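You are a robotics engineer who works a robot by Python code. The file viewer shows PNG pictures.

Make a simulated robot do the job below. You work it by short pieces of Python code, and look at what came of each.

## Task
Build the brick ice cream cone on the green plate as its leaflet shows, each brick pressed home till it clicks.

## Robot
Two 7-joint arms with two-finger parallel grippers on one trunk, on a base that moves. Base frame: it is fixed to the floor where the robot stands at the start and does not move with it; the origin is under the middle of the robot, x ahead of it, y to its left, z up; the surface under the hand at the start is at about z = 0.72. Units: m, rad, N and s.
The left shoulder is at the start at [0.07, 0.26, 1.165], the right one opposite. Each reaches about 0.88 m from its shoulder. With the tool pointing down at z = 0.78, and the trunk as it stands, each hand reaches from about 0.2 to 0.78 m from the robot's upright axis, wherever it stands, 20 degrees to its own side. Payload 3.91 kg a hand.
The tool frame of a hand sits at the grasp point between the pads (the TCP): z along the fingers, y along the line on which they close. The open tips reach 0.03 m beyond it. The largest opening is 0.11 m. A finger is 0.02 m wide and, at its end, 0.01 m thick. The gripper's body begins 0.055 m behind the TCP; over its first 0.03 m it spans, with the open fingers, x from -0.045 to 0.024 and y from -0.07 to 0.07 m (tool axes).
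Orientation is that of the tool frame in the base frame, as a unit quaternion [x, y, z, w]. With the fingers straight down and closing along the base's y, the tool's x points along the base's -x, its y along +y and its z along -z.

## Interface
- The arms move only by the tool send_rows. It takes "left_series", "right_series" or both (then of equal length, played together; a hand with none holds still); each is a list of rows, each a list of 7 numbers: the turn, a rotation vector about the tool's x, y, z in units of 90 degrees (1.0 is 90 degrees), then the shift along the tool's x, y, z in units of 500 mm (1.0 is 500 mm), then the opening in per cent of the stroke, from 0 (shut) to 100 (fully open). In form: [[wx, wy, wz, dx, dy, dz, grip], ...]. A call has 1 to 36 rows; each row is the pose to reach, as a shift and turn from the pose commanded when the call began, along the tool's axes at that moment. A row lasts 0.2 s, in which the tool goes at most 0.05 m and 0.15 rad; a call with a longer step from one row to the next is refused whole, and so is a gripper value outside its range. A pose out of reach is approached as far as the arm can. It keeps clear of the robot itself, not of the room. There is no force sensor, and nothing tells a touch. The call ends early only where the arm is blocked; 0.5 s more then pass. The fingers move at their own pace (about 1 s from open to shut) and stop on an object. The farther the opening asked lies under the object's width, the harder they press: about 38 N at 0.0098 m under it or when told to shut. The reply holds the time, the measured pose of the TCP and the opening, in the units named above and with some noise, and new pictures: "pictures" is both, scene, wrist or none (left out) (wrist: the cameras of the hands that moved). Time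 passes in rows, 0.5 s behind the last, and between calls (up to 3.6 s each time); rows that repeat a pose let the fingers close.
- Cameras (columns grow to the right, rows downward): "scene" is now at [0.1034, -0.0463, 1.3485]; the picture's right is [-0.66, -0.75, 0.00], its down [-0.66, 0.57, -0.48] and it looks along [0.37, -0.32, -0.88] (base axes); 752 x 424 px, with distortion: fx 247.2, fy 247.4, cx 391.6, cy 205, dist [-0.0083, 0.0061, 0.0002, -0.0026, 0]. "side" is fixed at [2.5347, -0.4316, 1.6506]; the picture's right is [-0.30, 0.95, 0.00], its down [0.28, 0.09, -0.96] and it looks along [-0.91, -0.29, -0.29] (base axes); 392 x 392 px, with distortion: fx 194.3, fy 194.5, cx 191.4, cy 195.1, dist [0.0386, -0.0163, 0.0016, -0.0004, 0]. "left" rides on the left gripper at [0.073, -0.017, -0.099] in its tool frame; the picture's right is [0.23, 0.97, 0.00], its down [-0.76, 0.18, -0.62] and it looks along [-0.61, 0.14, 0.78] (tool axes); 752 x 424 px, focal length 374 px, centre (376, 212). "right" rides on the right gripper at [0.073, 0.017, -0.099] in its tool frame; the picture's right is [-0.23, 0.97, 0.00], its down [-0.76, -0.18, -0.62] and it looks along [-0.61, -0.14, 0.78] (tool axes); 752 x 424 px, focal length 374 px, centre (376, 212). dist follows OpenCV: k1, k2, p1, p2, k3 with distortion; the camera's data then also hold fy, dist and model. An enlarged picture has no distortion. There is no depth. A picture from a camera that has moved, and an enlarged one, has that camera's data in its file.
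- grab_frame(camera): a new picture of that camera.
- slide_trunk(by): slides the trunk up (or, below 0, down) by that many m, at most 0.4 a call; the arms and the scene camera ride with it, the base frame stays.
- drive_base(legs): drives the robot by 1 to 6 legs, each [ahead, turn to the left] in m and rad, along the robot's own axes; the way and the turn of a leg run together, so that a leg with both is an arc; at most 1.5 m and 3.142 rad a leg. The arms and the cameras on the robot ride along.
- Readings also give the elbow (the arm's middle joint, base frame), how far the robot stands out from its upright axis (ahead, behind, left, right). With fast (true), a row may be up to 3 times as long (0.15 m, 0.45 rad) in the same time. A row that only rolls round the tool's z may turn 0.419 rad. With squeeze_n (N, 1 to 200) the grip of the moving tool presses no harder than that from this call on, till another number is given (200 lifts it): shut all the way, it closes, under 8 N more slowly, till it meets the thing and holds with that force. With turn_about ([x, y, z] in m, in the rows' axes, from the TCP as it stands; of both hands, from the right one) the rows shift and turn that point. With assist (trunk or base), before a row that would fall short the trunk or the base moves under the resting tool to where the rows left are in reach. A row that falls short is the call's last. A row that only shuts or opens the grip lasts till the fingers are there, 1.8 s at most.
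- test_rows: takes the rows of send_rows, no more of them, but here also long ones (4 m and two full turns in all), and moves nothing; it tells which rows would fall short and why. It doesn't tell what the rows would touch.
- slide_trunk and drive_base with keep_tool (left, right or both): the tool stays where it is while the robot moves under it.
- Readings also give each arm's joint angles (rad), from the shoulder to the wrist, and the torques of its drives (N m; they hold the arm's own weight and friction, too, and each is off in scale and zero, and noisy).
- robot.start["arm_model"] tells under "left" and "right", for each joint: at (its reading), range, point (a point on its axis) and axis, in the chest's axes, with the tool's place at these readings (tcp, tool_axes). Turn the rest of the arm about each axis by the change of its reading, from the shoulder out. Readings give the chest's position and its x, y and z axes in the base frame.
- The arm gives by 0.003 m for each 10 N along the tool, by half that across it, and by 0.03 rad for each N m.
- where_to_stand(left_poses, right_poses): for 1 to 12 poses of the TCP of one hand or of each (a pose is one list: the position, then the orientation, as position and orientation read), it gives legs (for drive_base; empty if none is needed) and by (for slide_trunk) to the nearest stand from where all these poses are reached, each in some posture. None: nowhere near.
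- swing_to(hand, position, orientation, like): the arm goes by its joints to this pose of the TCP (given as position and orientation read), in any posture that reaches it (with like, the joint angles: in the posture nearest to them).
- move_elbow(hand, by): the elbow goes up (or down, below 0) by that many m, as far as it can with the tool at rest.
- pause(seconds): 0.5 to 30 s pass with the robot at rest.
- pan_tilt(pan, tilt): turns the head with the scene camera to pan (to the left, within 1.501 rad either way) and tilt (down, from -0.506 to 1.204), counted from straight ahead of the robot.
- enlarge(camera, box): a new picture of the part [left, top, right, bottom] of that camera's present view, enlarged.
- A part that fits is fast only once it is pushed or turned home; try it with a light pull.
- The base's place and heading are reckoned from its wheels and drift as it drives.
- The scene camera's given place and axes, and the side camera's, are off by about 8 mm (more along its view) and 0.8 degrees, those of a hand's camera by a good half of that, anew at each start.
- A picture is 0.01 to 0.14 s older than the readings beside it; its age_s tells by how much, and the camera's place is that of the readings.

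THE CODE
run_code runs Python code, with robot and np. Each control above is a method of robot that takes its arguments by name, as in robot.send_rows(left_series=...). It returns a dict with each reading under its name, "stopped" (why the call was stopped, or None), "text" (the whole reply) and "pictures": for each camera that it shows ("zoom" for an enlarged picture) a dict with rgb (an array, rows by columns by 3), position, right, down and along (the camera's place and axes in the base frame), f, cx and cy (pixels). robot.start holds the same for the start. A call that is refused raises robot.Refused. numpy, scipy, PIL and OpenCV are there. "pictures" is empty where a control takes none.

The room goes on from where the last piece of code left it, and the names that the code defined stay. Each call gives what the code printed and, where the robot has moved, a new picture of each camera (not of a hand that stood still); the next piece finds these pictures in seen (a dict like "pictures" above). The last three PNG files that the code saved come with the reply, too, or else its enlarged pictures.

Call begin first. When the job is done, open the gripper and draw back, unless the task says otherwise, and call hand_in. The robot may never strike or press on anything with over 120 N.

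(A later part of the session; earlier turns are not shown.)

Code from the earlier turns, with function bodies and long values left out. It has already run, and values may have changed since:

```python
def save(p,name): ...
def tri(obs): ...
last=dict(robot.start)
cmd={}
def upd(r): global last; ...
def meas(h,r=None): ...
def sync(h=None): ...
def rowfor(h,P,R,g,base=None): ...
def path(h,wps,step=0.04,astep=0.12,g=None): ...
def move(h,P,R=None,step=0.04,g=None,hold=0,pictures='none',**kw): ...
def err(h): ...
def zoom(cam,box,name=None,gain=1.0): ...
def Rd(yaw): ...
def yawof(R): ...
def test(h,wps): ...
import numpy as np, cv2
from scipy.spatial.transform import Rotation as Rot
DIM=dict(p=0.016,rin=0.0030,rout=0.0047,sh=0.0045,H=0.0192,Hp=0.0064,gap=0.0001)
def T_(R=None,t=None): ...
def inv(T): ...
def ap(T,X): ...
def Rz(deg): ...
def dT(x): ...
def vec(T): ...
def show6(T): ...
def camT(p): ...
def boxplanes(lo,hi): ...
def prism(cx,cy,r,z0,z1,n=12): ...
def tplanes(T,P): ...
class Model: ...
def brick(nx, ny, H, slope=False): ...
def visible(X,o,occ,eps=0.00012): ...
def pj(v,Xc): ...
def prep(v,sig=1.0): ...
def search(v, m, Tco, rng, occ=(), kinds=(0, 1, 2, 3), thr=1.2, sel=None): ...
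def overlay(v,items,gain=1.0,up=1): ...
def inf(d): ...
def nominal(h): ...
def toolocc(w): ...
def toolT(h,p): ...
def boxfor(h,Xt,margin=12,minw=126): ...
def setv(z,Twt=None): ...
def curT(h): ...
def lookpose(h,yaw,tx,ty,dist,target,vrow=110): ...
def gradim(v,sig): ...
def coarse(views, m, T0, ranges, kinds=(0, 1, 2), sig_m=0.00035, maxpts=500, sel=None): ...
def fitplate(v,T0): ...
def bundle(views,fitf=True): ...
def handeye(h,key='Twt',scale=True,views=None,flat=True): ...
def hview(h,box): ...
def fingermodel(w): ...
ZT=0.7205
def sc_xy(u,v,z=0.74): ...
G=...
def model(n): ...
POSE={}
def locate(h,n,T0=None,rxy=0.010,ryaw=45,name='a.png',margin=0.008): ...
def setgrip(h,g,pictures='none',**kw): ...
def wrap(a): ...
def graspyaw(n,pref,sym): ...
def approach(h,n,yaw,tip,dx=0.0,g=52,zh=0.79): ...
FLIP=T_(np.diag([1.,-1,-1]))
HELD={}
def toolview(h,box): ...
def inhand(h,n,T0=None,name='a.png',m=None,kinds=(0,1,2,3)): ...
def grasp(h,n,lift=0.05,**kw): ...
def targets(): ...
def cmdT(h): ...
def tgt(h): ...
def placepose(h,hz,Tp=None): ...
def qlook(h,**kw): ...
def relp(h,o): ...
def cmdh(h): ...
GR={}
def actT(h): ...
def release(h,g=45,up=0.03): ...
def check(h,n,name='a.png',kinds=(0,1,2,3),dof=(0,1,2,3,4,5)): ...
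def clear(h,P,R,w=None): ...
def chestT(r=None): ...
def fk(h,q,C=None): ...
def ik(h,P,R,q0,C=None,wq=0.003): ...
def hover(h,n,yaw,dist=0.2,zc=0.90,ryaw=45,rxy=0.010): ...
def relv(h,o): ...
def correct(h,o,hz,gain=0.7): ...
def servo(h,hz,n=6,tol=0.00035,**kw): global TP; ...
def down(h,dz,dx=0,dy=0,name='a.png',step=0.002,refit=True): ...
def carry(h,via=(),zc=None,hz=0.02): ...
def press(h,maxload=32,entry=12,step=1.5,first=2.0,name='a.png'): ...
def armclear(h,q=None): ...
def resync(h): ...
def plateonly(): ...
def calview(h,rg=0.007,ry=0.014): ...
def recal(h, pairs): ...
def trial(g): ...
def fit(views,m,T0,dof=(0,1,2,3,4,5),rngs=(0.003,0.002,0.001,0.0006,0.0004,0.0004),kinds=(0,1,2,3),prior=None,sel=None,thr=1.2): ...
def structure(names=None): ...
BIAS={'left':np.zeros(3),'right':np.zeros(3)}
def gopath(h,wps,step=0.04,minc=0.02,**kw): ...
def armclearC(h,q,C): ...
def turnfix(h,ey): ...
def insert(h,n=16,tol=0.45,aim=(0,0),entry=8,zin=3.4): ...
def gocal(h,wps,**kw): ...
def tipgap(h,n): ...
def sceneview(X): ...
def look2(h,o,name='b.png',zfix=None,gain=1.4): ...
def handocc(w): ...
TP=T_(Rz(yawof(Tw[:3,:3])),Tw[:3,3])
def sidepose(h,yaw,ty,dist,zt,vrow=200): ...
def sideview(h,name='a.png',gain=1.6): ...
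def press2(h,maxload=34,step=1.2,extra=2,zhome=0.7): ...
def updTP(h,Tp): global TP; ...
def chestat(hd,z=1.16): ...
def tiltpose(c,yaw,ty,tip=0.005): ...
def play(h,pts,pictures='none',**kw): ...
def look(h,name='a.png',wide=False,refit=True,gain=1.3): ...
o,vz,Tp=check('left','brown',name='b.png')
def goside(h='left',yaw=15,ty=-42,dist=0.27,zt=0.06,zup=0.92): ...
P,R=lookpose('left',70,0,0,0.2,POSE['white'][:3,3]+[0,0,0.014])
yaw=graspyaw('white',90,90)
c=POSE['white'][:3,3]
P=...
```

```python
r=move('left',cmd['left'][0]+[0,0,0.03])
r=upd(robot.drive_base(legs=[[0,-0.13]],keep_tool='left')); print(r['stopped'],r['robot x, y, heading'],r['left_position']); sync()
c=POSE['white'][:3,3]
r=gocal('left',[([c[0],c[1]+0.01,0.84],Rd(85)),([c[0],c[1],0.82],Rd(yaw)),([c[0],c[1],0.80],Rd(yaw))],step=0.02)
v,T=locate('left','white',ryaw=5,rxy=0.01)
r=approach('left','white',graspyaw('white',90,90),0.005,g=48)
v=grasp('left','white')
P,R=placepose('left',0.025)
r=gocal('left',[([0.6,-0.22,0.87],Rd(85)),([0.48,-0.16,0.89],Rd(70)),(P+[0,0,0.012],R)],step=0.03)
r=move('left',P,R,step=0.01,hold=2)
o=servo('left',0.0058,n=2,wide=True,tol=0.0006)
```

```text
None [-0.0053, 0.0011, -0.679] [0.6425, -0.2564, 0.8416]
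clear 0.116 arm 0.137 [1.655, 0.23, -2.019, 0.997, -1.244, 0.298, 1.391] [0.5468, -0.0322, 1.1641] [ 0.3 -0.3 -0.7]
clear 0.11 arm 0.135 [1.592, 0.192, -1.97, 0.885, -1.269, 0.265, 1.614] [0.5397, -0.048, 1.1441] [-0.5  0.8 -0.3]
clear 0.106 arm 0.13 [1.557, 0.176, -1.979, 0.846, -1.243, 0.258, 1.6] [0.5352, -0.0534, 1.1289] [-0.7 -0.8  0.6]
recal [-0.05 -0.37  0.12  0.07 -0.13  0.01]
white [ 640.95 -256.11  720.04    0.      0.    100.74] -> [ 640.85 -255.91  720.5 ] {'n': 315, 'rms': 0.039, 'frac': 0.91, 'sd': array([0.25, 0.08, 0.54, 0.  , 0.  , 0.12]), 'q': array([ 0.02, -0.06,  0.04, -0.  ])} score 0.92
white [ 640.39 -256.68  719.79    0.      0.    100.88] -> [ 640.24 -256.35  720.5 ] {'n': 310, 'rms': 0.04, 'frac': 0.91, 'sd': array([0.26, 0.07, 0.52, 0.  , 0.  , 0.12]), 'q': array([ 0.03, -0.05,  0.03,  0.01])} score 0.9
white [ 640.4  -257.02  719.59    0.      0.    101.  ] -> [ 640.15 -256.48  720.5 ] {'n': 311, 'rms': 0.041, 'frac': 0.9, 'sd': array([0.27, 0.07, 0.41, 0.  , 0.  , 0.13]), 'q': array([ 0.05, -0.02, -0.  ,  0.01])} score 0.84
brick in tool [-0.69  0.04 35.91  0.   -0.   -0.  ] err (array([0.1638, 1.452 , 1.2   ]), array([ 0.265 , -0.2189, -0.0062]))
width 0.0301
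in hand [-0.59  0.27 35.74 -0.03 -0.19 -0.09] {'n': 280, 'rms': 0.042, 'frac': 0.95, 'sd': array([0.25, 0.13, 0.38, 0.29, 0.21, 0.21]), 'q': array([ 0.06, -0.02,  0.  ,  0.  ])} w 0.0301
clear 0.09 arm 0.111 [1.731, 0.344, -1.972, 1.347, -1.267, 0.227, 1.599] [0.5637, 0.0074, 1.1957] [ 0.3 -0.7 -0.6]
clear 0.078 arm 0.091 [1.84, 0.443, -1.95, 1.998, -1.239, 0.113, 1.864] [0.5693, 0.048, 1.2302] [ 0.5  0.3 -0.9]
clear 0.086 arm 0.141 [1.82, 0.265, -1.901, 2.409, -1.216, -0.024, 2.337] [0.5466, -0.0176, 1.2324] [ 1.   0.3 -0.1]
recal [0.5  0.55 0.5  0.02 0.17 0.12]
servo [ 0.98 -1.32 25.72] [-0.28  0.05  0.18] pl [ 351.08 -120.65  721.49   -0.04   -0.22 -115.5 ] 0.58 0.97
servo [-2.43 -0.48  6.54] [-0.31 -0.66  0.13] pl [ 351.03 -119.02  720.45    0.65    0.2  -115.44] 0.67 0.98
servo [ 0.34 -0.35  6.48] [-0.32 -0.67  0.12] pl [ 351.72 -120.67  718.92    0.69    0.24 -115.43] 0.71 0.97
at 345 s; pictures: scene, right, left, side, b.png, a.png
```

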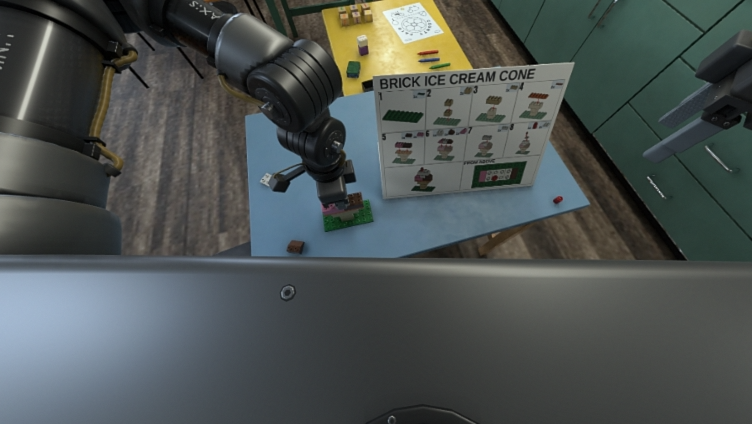

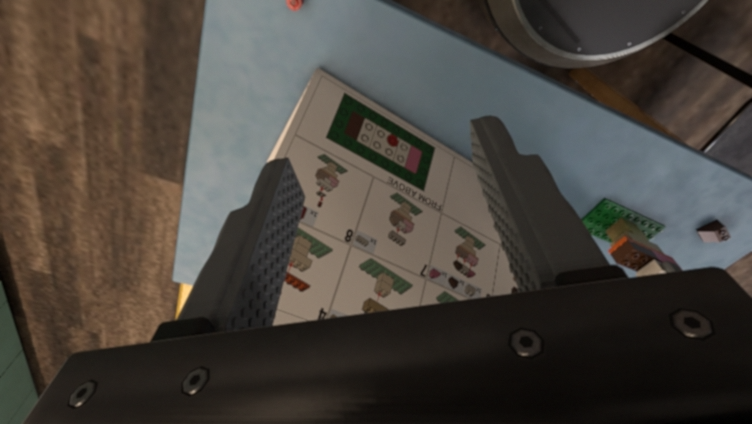

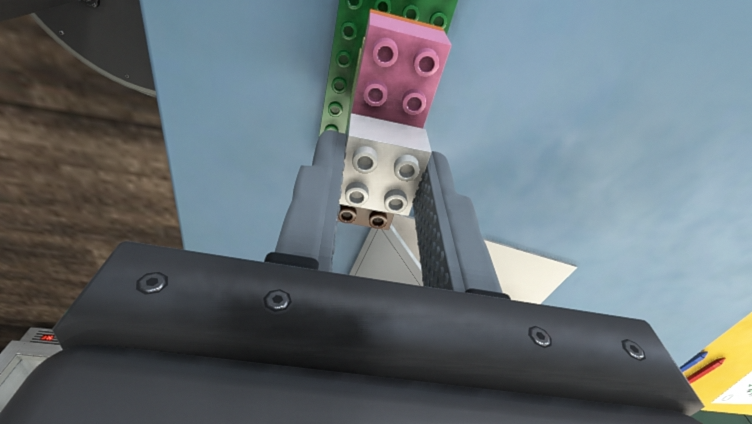

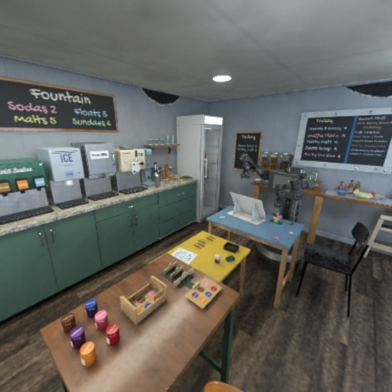

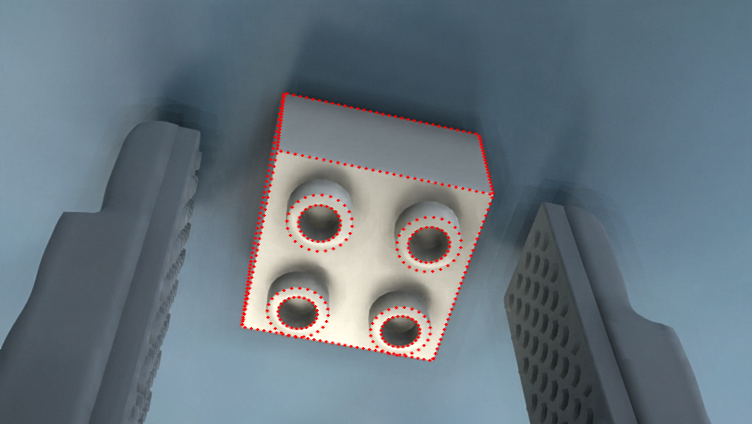

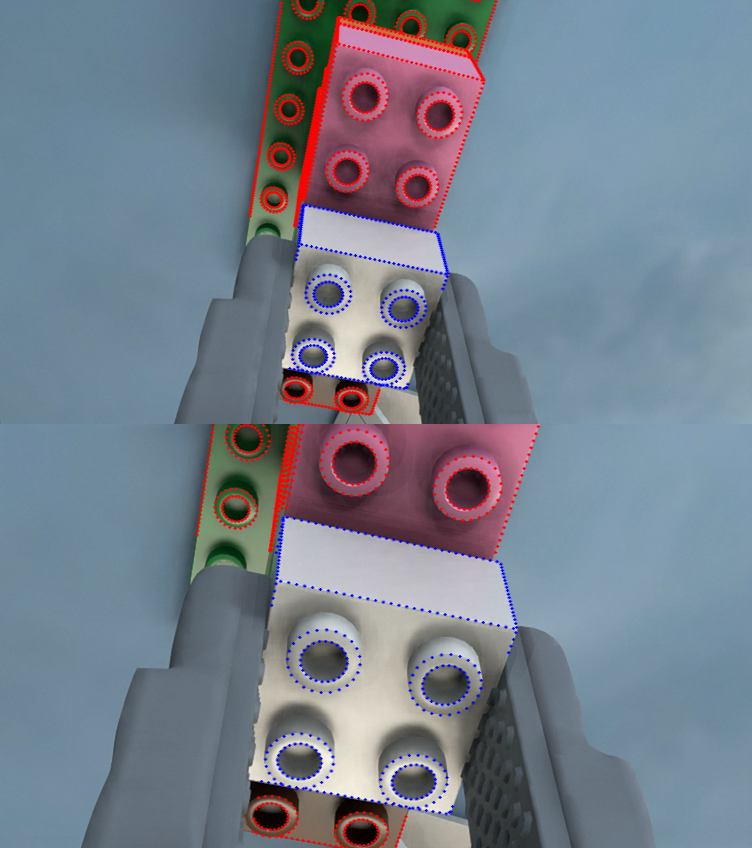

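```python
o,ok=insert('left',zin=3.3)
if ok or o['e'][2]<3.6: o=press2('left',maxload=28,extra=3)
```

```text
h 6.5 rel [ 0.55 -0.13  6.33] [-0.25 -0.59  0.1 ] slip [0.02 0.03 0.03] err [-0.2 -0.   0.4] pl [ 351.4  -120.45    0.53    0.26 -115.44] 0.66 0.97
h 5.5 rel [0.69 0.04 5.18] [-0.37 -0.65  0.11] slip [0.01 0.03 0.02] err [-0.6  1.3  1. ] pl [ 351.61 -119.91    0.65    0.21 -115.44] 0.69 0.98
h 4.6 rel [-0.17  0.35  3.99] [-0.26 -0.71  0.08] slip [0.01 0.03 0.06] err [ 0.7 -0.   0.8] pl [ 351.06 -120.08    0.62    0.3  -115.42] 0.66 0.98
h 3.6 rel [-0.03 -0.02  3.49] [-0.29 -0.66  0.08] slip [0.01 0.04 0.03] err [ 0.5 -0.   1.2] pl [ 351.48 -120.16    0.62    0.27 -115.42] 0.69 0.98
h 2.6 rel [0.01 0.   3.43] [-0.31 -0.67  0.08] slip [0.01 0.03 0.04] err [ 0.5 -0.1  2.2] pl [ 352.06 -120.29    0.63    0.23 -115.42] 0.7 0.97
h 1.6 rel [0.03 0.   3.09] [-0.29 -0.66  0.09] slip [0.   0.02 0.05] err [ 0.5 -0.1  2.8] pl [ 352.04 -120.29    0.62    0.24 -115.42] 0.69 0.97
entered
h 0.4 rel [0.03 0.01 2.84] [-0.24 -0.65  0.11] slip [0.01 0.04 0.04] err [-1.8  0.7  3.7] pl [ 349.69 -119.47    0.59    0.27 -115.42] 0.69 0.98
h -0.8 rel [0.04 0.01 2.82] [-0.23 -0.66  0.12] slip [0.01 0.05 0.04] err [-1.8  0.7  4.9] pl [ 349.69 -119.45    0.59    0.28 -115.42] 0.69 0.98
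h -2.0 rel [0.02 0.02 1.67] [-0.19 -0.68  0.1 ] slip [0.01 0.03 0.04] err [-1.8 -0.9  4.7] pl [ 349.69 -121.06    0.61    0.29 -115.4 ] 0.7 0.98
h -3.2 rel [0.06 0.05 0.31] [-0.23 -0.63  0.09] slip [-0.01  0.02  0.02] err [-1.  -0.1  4.6] pl [ 350.51 -120.3     0.61    0.23 -115.39] 0.7 0.97
h -4.4 rel [ 0.13  0.07 -0.13] [-0.05 -0.48  0.05] slip [-0.02  0.01  0.07] err [-1.  -0.2  5.5] pl [ 350.11 -120.5     0.29    0.29 -115.35] 0.74 0.97
h -5.6 rel [ 0.15  0.08 -0.31] [ 0.11 -0.32  0.06] slip [-0.03 -0.01  0.07] err [-1.1 -0.   6.5] pl [ 349.65 -120.38    0.01    0.37 -115.36] 0.75 0.98
h -6.8 rel [ 0.15  0.08 -0.32] [ 0.11 -0.31  0.06] slip [-0.02 -0.01  0.06] err [-1.1 -0.   7.7] pl [ 349.63 -120.37   -0.      0.38 -115.36] 0.76 0.97
home, load 22
at 354 s; pictures: scene, left, side, a.png
```

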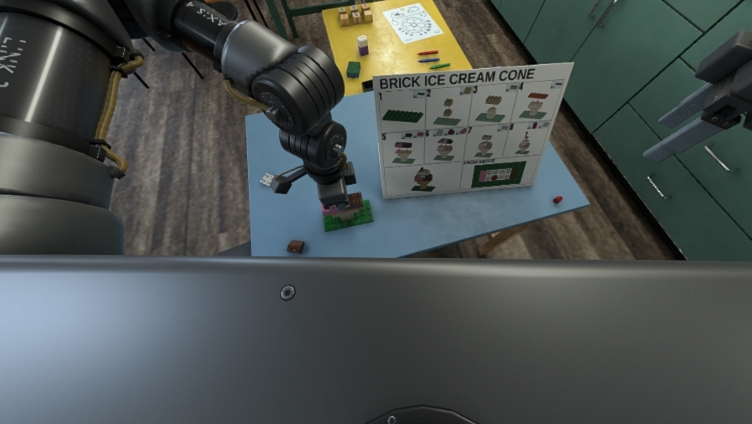

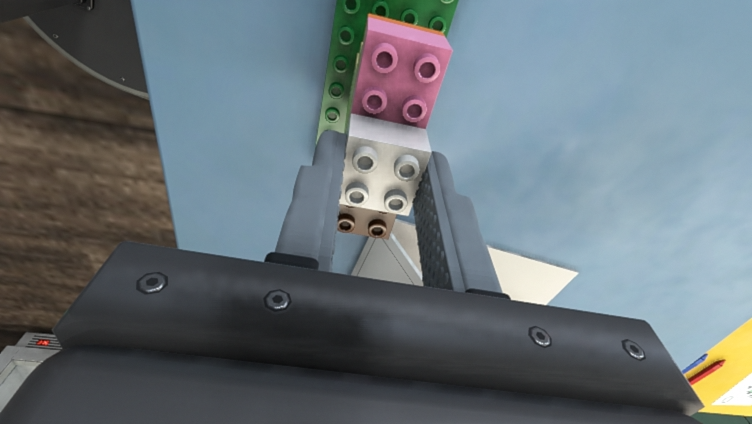

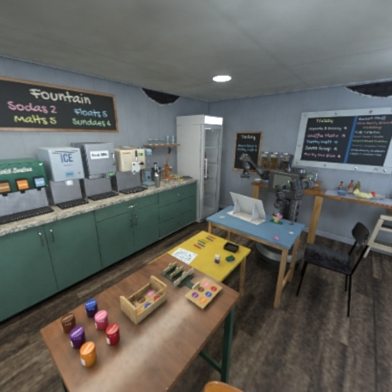

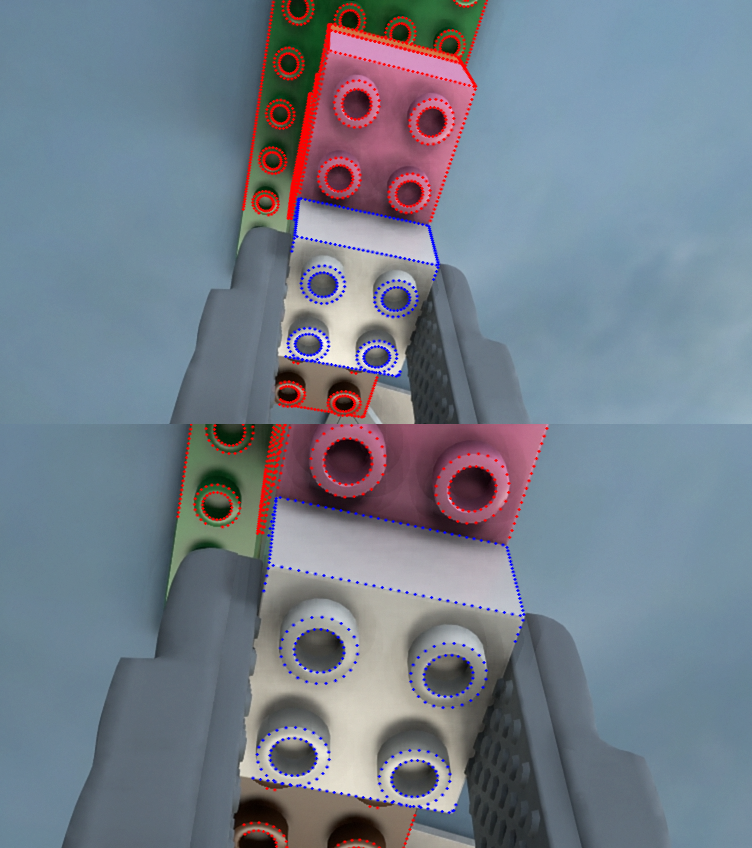

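```python
o=down('left',1.5)
release('left',g=60,up=0.02)
o,vz,Tp=check('left','white',name='b.png'); updTP('left',Tp)
POSE['pslope']=T_(Rz(70),np.r_[G['pslope']+[0.002,0.002],ZT])
P,R=lookpose('left',70,0,0,0.2,POSE['pslope'][:3,3]+[0,0,0.014])
c=cmd['left'][0]
r=gopath('left',[([c[0]+0.01,c[1]-0.005,0.905],None),([0.5,-0.14,0.91],Rd(68)),(P+[0,0,0.04],R),(P,R)],step=0.03)
v,T=locate('left','pslope',ryaw=45)
save(np.clip(v['rgb']*1.2,0,255).astype(np.uint8),'c.png')
```

```text
h -8.3 rel [ 0.15  0.07 -0.32] [ 0.12 -0.28  0.05] slip [-0.02 -0.    0.04] err [-1.1 -0.   9.2] pl [ 349.62 -120.38   -0.02    0.39 -115.36] 0.75 0.97
white free fit [ 0.1  -0.08 -0.08 -0.33 -0.56 -0.09] 0.9 | z only -0.16 0.92 | plate [ 350.66 -119.83  719.34    0.03    0.35 -115.37] 0.69
clear 0.098 arm 0.232 [1.618, 0.279, -2.29, 0.686, -1.115, 0.555, 0.855] [0.558, -0.0115, 1.1428] [0.  1.  1.9]
pslope [ 746.96 -162.63  719.05    0.      0.     69.6 ] -> [ 747.01 -162.01  720.5 ] {'n': 230, 'rms': 0.042, 'frac': 0.71, 'sd': array([0.36, 0.1 , 0.82, 0.  , 0.  , 0.17]), 'q': array([ 0.04, -0.01, -0.  , -0.  ])} score 0.82
at 362 s; pictures: scene, left, side, b.png, a.png, c.png
```

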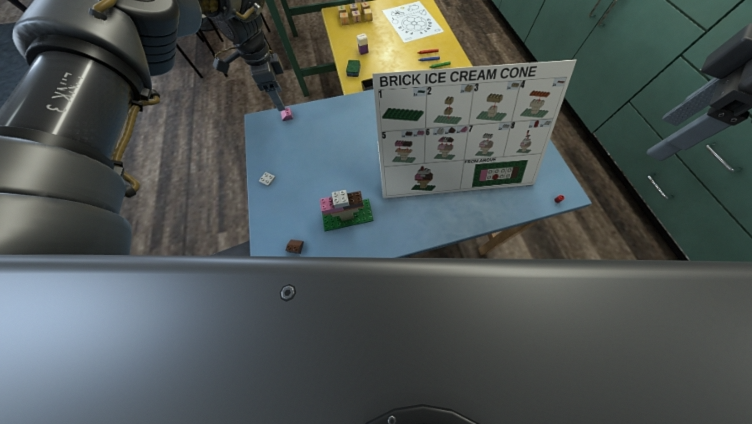

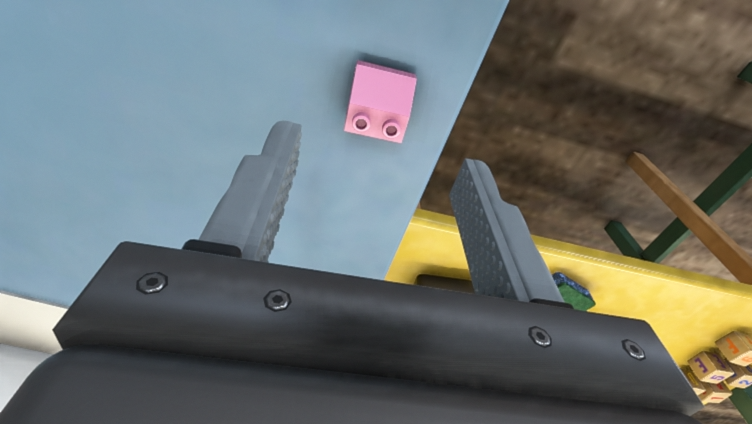

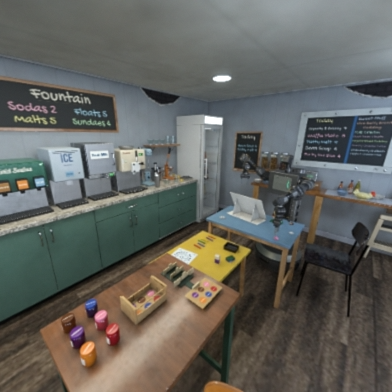

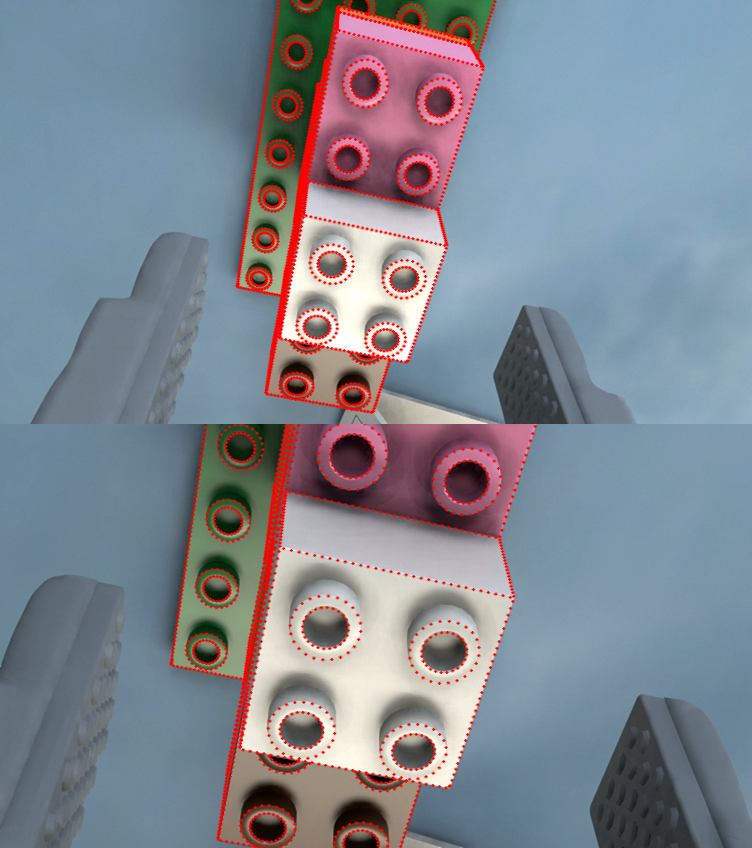

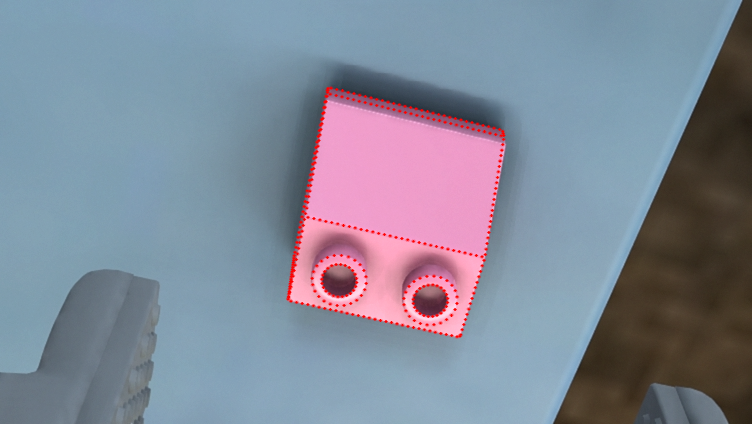

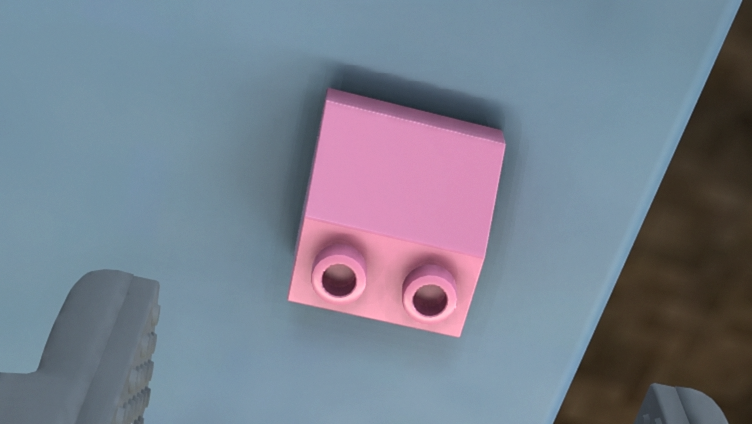

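```python
DIM['lip']=0.0064
yaw=graspyaw('pslope',70,360)
r=approach('left','pslope',yaw,0.004,dx=0.004,g=48)
v=grasp('left','pslope')
P,R=placepose('left',0.03); P=P-TP[:3,0]*0.003; print(P,yawof(R))
r=gopath('left',[([0.7,-0.15,0.86],R),([0.5,-0.11,0.90],R),(P+[0.01,0,0.008],R)],step=0.03)
r=move('left',P,R,step=0.01,hold=2)
BIAS['left']=np.array([-0.0025,0,0])
o=servo('left',0.026,n=1,wide=True,tol=0.001)
o=servo('left',0.0068,n=1,tol=0.0008)
BIAS['left']=np.zeros(3)
```

```text
pslope [ 746.61 -163.71  718.91    0.      0.     69.24] -> [ 746.68 -162.93  720.5 ] {'n': 263, 'rms': 0.053, 'frac': 0.89, 'sd': array([0.31, 0.09, 0.61, 0.  , 0.  , 0.15]), 'q': array([ 0.06, -0.01,  0.02,  0.01])} score 0.82
pslope [ 746.78 -163.44  717.72    0.      0.     69.4 ] -> [ 746.93 -161.72  720.5 ] {'n': 261, 'rms': 0.051, 'frac': 0.8, 'sd': array([0.29, 0.09, 0.45, 0.  , 0.  , 0.16]), 'q': array([0.07, 0.  , 0.  , 0.02])} score 0.86
brick in tool [ 3.56  0.27 36.78  0.    0.    0.  ] err (array([-0.0673,  0.4688,  2.1   ]), array([ 0.1302, -0.1887,  0.1389]))
width 0.0304
in hand [ 4.41  0.71 36.38 -1.29  1.48 -0.81] {'n': 234, 'rms': 0.048, 'frac': 0.92, 'sd': array([0.29, 0.17, 0.46, 0.57, 0.38, 0.41]), 'q': array([ 0.05, -0.01,  0.03,  0.04])} w 0.0304
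[ 0.3638 -0.0915  0.8754] 63.844834900233145
clear 0.125 arm 0.16 [1.831, 0.396, -1.915, 2.461, -1.21, -0.03, 2.248] [0.565, 0.0242, 1.2289] [0.6 0.4 1.1]
servo [-1.85 -0.95 29.42] [0.55 0.3  0.18] pl [ 350.39 -118.93  720.03    0.35    0.23 -115.48] 0.72 0.89
servo [ 0.88  0.31 25.76] [0.59 0.27 0.29] pl [ 351.03 -119.75  719.75    0.39    0.24 -115.56] 0.7 0.91
servo [ 0.9   0.31 25.73] [0.61 0.26 0.33] pl [ 351.01 -119.75  719.78    0.38    0.24 -115.57] 0.7 0.91
servo [0.4  0.18 7.32] [ 0.57  0.22 -0.28] pl [ 351.17 -119.77  719.3     0.41    0.19 -115.3 ] 0.7 0.88
at 374 s; pictures: scene, left, side, b.png, a.png
```

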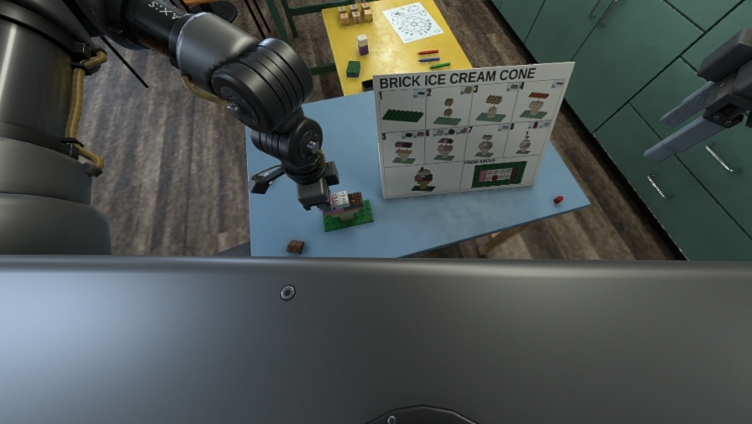

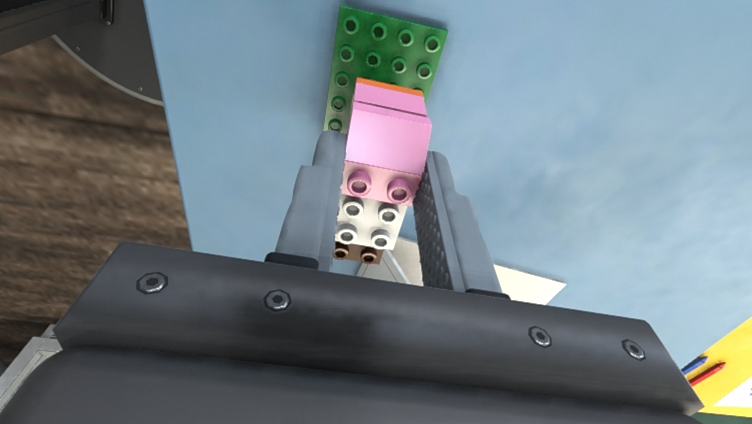

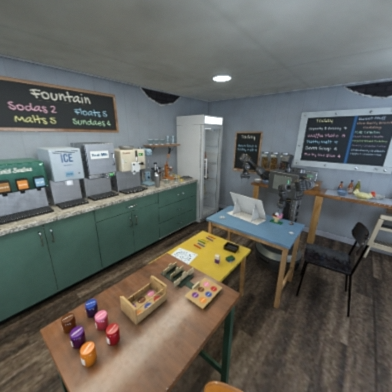

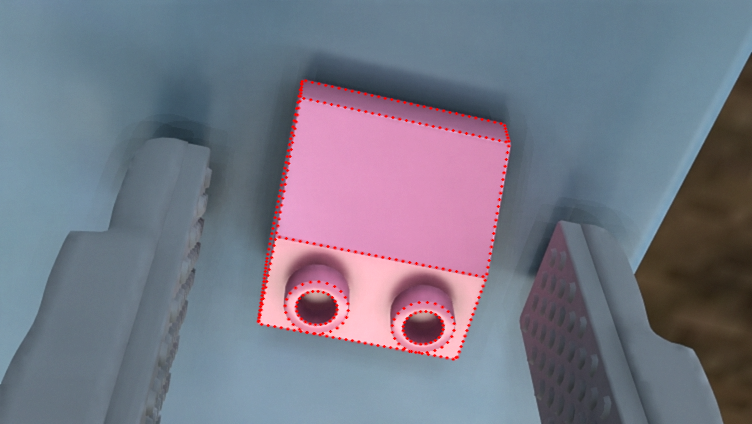

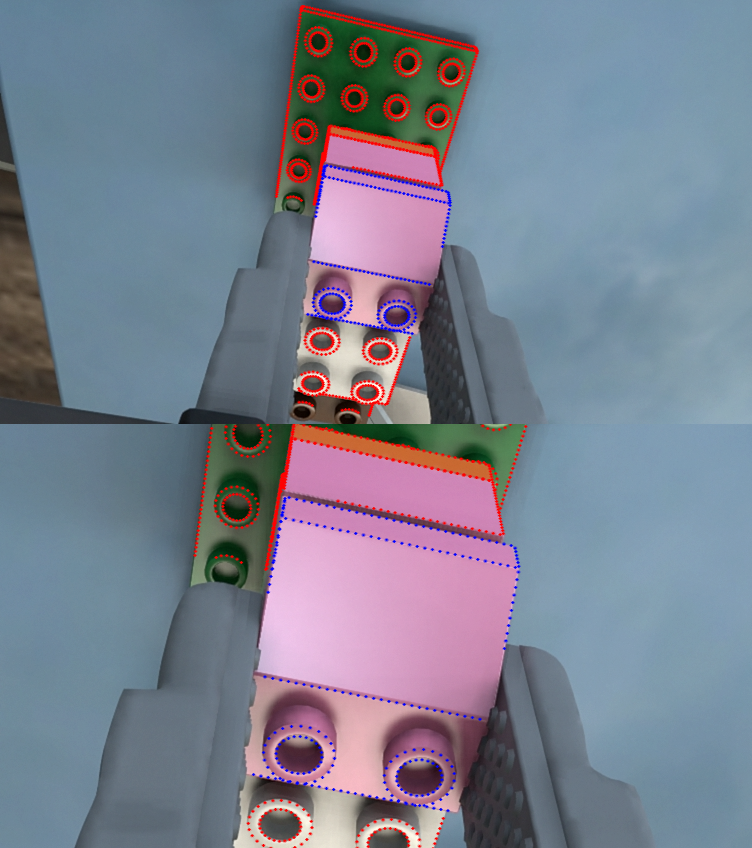

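```python
h='left'
Rn=Rot.from_rotvec(np.radians([0.0,-0.15,-0.15])).as_matrix()@FLIP[:3,:3]
Tb0=T_(Rn,[0.0040,0.00025,0.0358])
vz=toolview(h,boxfor(h,ap(Tb0,model('pslope').X),margin=10))
for lip in(0.006,0.0064,0.0068):
  for ridge in(-0.0004,0,0.0004,0.0008):
    DIM['lip']=lip;DIM['ridge']=ridge;mb=model('pslope')
    T,I=fit([vz],mb,Tb0,dof=(0,1,2),rngs=(0.001,0.0006,0.0004,0.0004)); T2,I2=fit([vz],mb,T,rngs=(0.0006,0.0004,0.0004))
    print(lip,ridge,(T[:3,3]*1000).round(2),I['frac'],I['rms'],I['q'],'| free',show6(T2@FLIP),I2['frac'],I2['rms'])
save(np.clip(cv2.resize(vz['rgb'],None,fx=1.5,fy=1.5)*1.2,0,255).astype(np.uint8),'a.png')
```

```text
0.006 -0.0004 [ 4.46  0.21 35.91] 0.77 0.051 [ 0.08 -0.01 -0.03 -0.  ] | free [ 4.44  0.35 35.94 -0.45 -0.15 -0.27] 0.79 0.05
0.006 0 [ 4.4   0.23 36.02] 0.79 0.064 [ 0.08 -0.01 -0.01 -0.02] | free [ 4.44  0.39 35.68 -0.72 -1.02 -0.36] 0.82 0.058
0.006 0.0004 [ 4.68  0.16 35.51] 0.78 0.058 [ 0.07 -0.01 -0.08  0.03] | free [ 4.42  0.53 36.22 -0.84  0.7  -0.5 ] 0.84 0.053
0.006 0.0008 [ 4.41  0.23 35.99] 0.68 0.055 [ 0.08 -0.01 -0.   -0.  ] | free [ 4.38  0.39 36.15 -0.43  0.23 -0.26] 0.71 0.055
0.0064 -0.0004 [ 4.46  0.21 35.91] 0.85 0.053 [ 0.08 -0.01 -0.03 -0.  ] | free [ 4.44  0.39 35.95 -0.55 -0.11 -0.31] 0.92 0.053
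0.0064 0 [ 4.39  0.24 36.03] 0.86 0.065 [ 0.08 -0.01 -0.01 -0.01] | free [ 4.43  0.55 35.72 -1.18 -0.99 -0.58] 0.83 0.06
0.0064 0.0004 [ 4.66  0.16 35.54] 0.9 0.06 [ 0.07 -0.02 -0.08  0.04] | free [ 4.34  0.67 36.38 -1.21  0.83 -0.73] 0.96 0.051
0.0064 0.0008 [ 4.4   0.24 36.  ] 0.78 0.057 [ 0.08 -0.01 -0.    0.  ] | free [ 4.66  0.39 36.21 -0.31  2.48 -0.32] 0.86 0.055
0.0068 -0.0004 [ 4.46  0.22 35.91] 0.95 0.05 [ 0.08 -0.01 -0.03  0.  ] | free [ 4.43  0.48 35.96 -0.8  -0.11 -0.47] 0.98 0.048
0.0068 0 [ 4.38  0.25 36.05] 0.96 0.061 [ 0.08 -0.01 -0.   -0.01] | free [ 4.4   0.48 35.79 -0.92 -0.88 -0.44] 0.97 0.059
0.0068 0.0004 [ 4.67  0.17 35.51] 0.95 0.055 [ 0.06 -0.01 -0.07  0.04] | free [ 4.5   0.4  36.05 -0.52  0.54 -0.36] 0.98 0.045
0.0068 0.0008 [ 4.39  0.24 36.  ] 0.84 0.051 [ 0.08 -0.01  0.    0.  ] | free [ 4.38  0.4  36.15 -0.49  0.22 -0.34] 0.85 0.048
at 374 s; pictures: a.png
```

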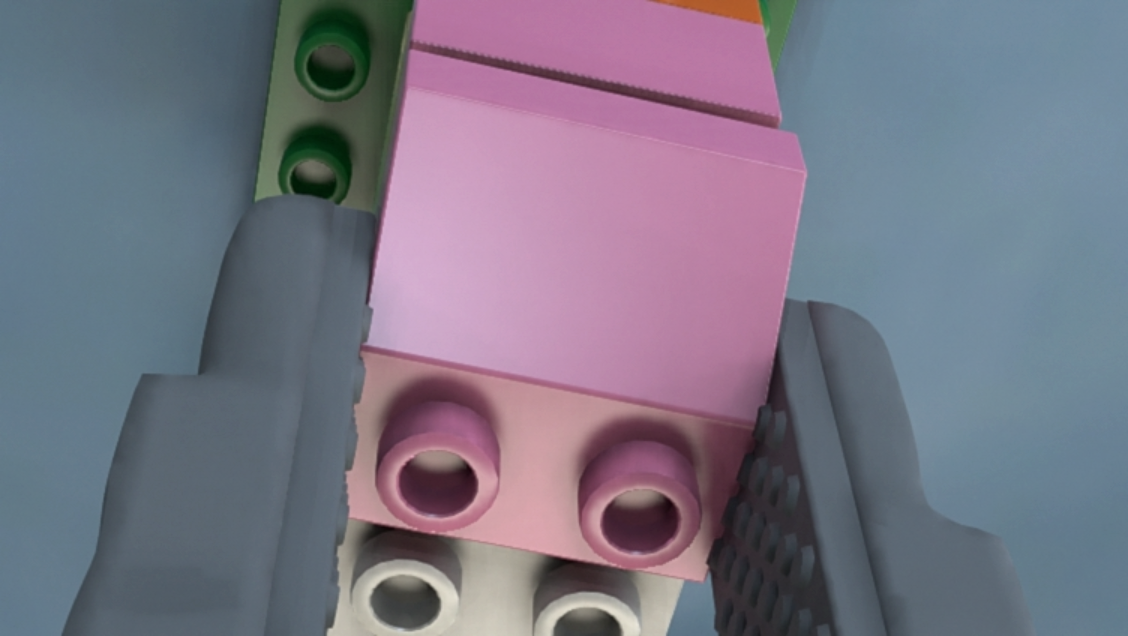

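```python
DIM['lip']=0.0068;DIM['ridge']=-0.0004
T,I=fit([vz],model('pslope'),Tb0,dof=(0,1,2),rngs=(0.001,0.0006,0.0004,0.0004)); HELD[h]=('pslope',T); GR[h]=T.copy()
pb=ap(cmdT(h),T[:3,3]); R=Rd(yawof(TP[:3,:3])+180-0.1); move(h,pb-R@T[:3,3]+[0,0,0.0005],R,hold=2)
o=down('left',0)
o=down('left',1.5,dx=-(o['e'][0]+0.6),dy=-0.6*o['e'][1])
o,ok=insert('left',zin=3.3)
```

```text
h 8.7 rel [-2.03 -0.05  7.72] [ 0.33 -0.43  0.19] slip [-0.   -0.    0.02] err [-0.1 -0.5  0.7] pl [ 350.68 -119.56    0.2     0.25 -115.45] 0.68 0.94
h 7.2 rel [-1.11 -0.28  7.87] [ 0.47 -0.58  0.25] slip [-0.01  0.01  0.03] err [0.8 0.8 3. ] pl [ 351.56 -119.14    0.33    0.36 -115.46] 0.7 0.93
h 7.2 rel [-1.1  -0.29  7.85] [ 0.56 -0.56  0.3 ] slip [-0.01 -0.    0.03] err [0.8 0.9 3. ] pl [ 351.58 -119.07    0.32    0.35 -115.47] 0.7 0.94
h 6.2 rel [ 0.07 -0.26  5.76] [ 0.62 -0.54  0.37] slip [0.   0.01 0.02] err [ 0.8 -0.9  1.9] pl [ 351.92 -120.51    0.3     0.36 -115.5 ] 0.71 0.94
h 5.2 rel [ 0.06 -0.21  4.61] [ 0.67 -0.55  0.37] slip [-0.02 -0.01  0.01] err [-1.3 -0.1 -0.2] pl [ 351.12 -119.62    0.32    0.36 -115.48] 0.7 0.94
h 4.2 rel [0.14 0.25 3.61] [ 0.72 -0.49  0.23] slip [-0.02 -0.05 -0.01] err [-0.2 -0.3  1.4] pl [ 350.85 -119.48    0.3     0.31 -115.3 ] 0.72 0.95
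h 3.2 rel [0.15 0.26 3.19] [ 0.82 -0.44  0.18] slip [-0.02 -0.05 -0.04] err [-0.7  0.1  2. ] pl [ 350.12 -119.42    0.24    0.34 -115.22] 0.71 0.94
entered
at 379 s; pictures: scene, left, side, a.png
```

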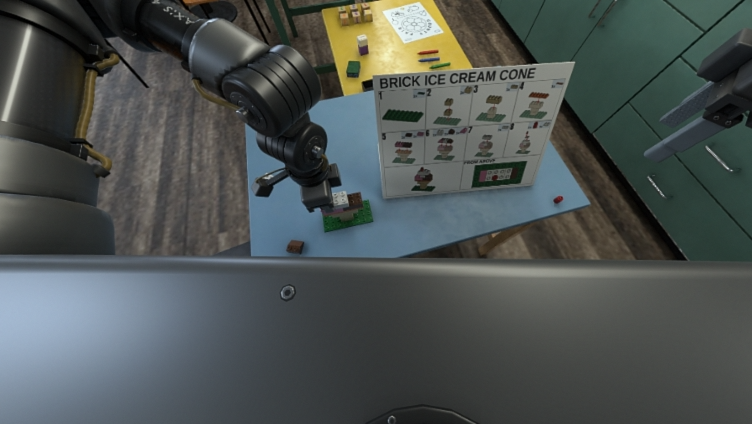

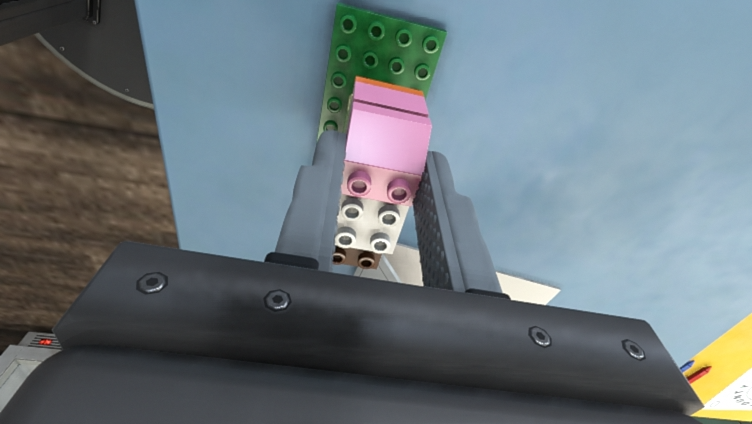

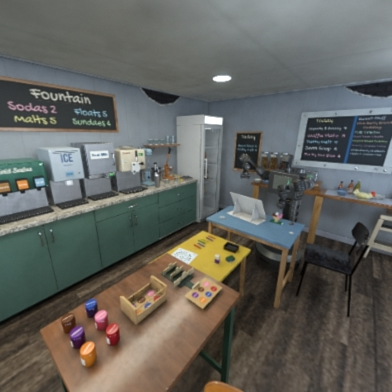

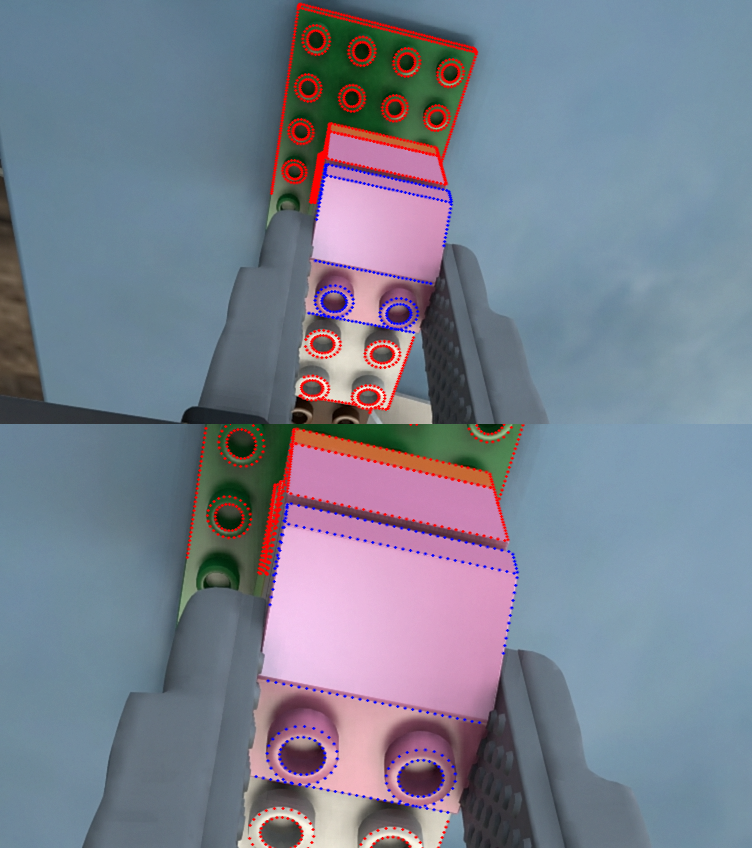

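```python
o=press2('left',maxload=24,step=1.0,extra=2,zhome=0.5)
z=zoom('scene',[285,170,410,240],'c.png',1.5)
```

```text
h 2.2 rel [0.15 0.28 2.96] [ 0.88 -0.33  0.21] slip [-0.04 -0.08 -0.07] err [-0.1  1.3  2.6] pl [ 350.65 -118.33    0.16    0.3  -115.21] 0.71 0.94
h 1.2 rel [0.16 0.3  2.94] [ 0.93 -0.32  0.22] slip [-0.04 -0.09 -0.08] err [-0.1  1.3  3.6] pl [ 350.66 -118.33    0.16    0.3  -115.2 ] 0.71 0.94
h 0.2 rel [0.15 0.32 2.65] [ 0.99 -0.21  0.25] slip [-0.04 -0.08 -0.06] err [-0.1  1.3  4.2] pl [ 350.55 -118.53    0.02    0.23 -115.19] 0.71 0.95
h -0.8 rel [0.15 0.34 2.63] [ 1.06 -0.21  0.28] slip [-0.04 -0.07 -0.06] err [-0.1  1.3  5.2] pl [ 350.55 -118.51    0.02    0.23 -115.19] 0.71 0.95
h -1.8 rel [0.22 0.34 1.69] [ 1.08 -0.33  0.25] slip [-0.03  0.03  0.13] err [-0.7  1.7  3.8] pl [ 349.93 -118.14   -0.05    0.19 -115.17] 0.7 0.95
h -2.8 rel [0.32 0.32 0.66] [ 1.05 -0.95  0.21] slip [-0.06  0.3   0.78] err [-1.4  1.5  4.8] pl [ 349.27 -118.33   -0.07    0.17 -115.13] 0.7 0.93
h -3.8 rel [ 0.4   0.37 -0.18] [ 1.   -0.58  0.25] slip [-0.17 -0.01  0.49] err [-0.2  0.5  3.5] pl [ 350.6  -119.58   -0.07   -0.03 -115.14] 0.69 0.86
h -4.8 rel [ 0.43  0.41 -0.26] [ 1.12 -0.51  0.34] slip [-0.2  -0.1   0.43] err [-0.4  0.4  4.5] pl [ 350.38 -119.69   -0.09   -0.02 -115.14] 0.7 0.83
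h -5.8 rel [ 0.46  0.46 -0.33] [ 1.24 -0.44  0.42] slip [-0.22 -0.15  0.36] err [-0.3  0.6  5.5] pl [ 350.48 -119.48   -0.09   -0.02 -115.14] 0.69 0.86
home, load 18
at 386 s; pictures: scene, left, side, a.png, c.png
```

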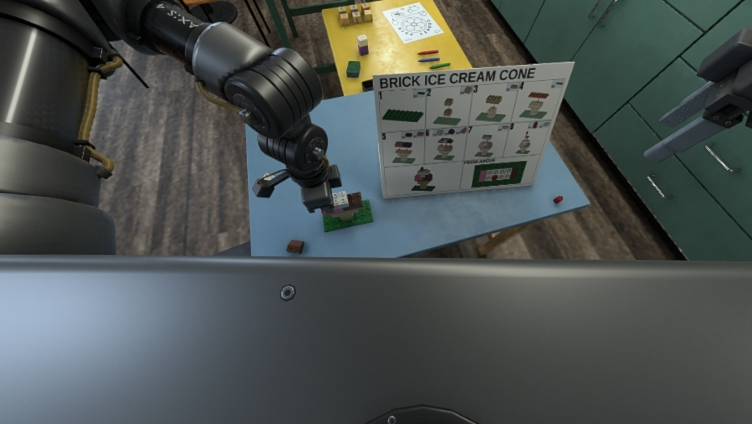

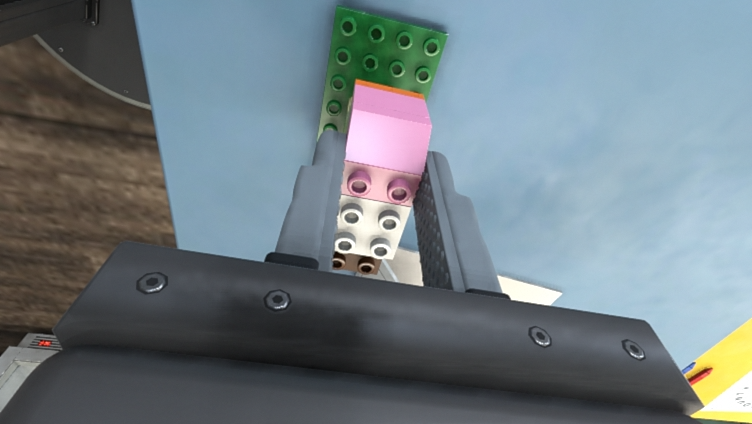

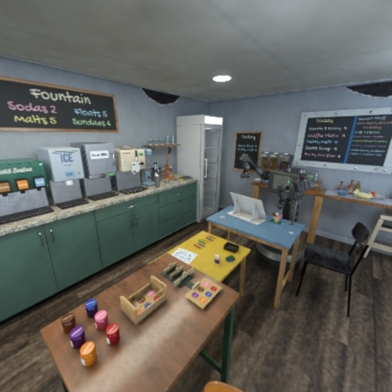

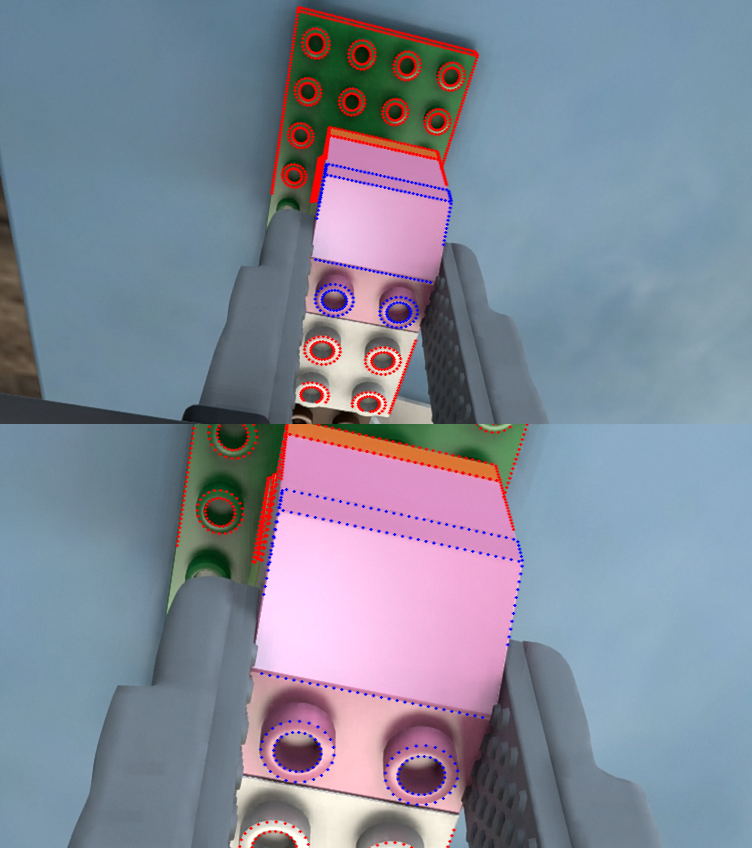

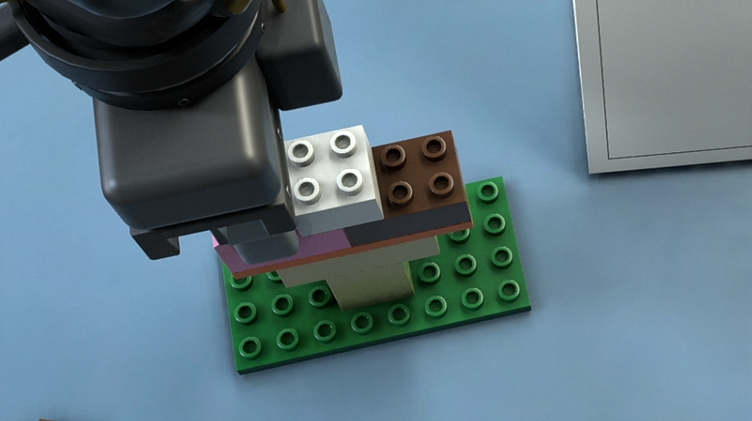

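```python
release('left',g=60,up=0.02)
o,vz,Tp=check('left','pslope',name='b.png'); updTP('left',Tp)
c=cmd['left'][0]
r=gopath('left',[([c[0]+0.015,c[1]-0.005,0.90],None),([0.46,-0.13,0.92],Rd(30))],step=0.03)
r=upd(robot.drive_base(legs=[[0,0.38]])); print(r['stopped'],r['robot x, y, heading'],r['right_position'],r['left_position']); sync()
r=upd(robot.pan_tilt(pan=-0.15,tilt=1.15))
POSE['bslope']=T_(Rz(-40),np.r_[G['bslope']+[0.001,0.002],ZT])
P,R=lookpose('left',-35,0,0,0.2,POSE['bslope'][:3,3]+[0,0,0.014])
r=gocal('left',[([0.43,0.04,0.9],Rd(10)),(P+[0,0,0.05],R),(P,R)],step=0.03)
v,T=locate('left','bslope',ryaw=45)
```

```text
pslope free fit [ 0.6   0.46 -0.81  1.15  0.08  0.54] 0.98 | z only 0.31 0.78 | plate [ 350.26 -118.14  719.64   -0.16    0.02 -115.26] 0.63
clear 0.089 arm 0.125 [1.957, 0.478, -1.986, 2.162, -1.192, 0.162, 1.281] [0.5647, 0.0668, 1.2653] [0.1 1.2 0.3]
None [0.0004, -0.0021, -0.294] [0.2189, -0.4523, 1.0782] [0.4747, 0.0536, 0.9214]
clear 0.24 arm 0.282 [1.911, 0.401, -1.981, 2.281, -1.162, 0.068, 0.728] [0.506, 0.2473, 1.2579] [ 0.4  0.7 -0.6]
clear 0.228 arm 0.265 [1.819, 0.239, -1.976, 2.438, -1.164, -0.096, 0.246] [0.5109, 0.1804, 1.2283] [-0.5  0.7  2.1]
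clear 0.213 arm 0.247 [1.681, 0.227, -2.04, 2.358, -1.173, -0.229, 0.178] [0.5168, 0.1739, 1.173] [-0.2 -0.6 -0.2]
recal [-0.27 -0.11 -0.46 -0.04 -0.1  -0.08]
bslope [358.13  30.39 719.29   0.     0.   -46.16] -> [358.65  30.2  720.5 ] {'n': 259, 'rms': 0.057, 'frac': 0.76, 'sd': array([0.32, 0.16, 0.77, 0.  , 0.  , 0.17]), 'q': array([0.03, 0.01, 0.03, 0.05])} score 0.86
at 398 s; pictures: scene, right, left, side, b.png, a.png
```

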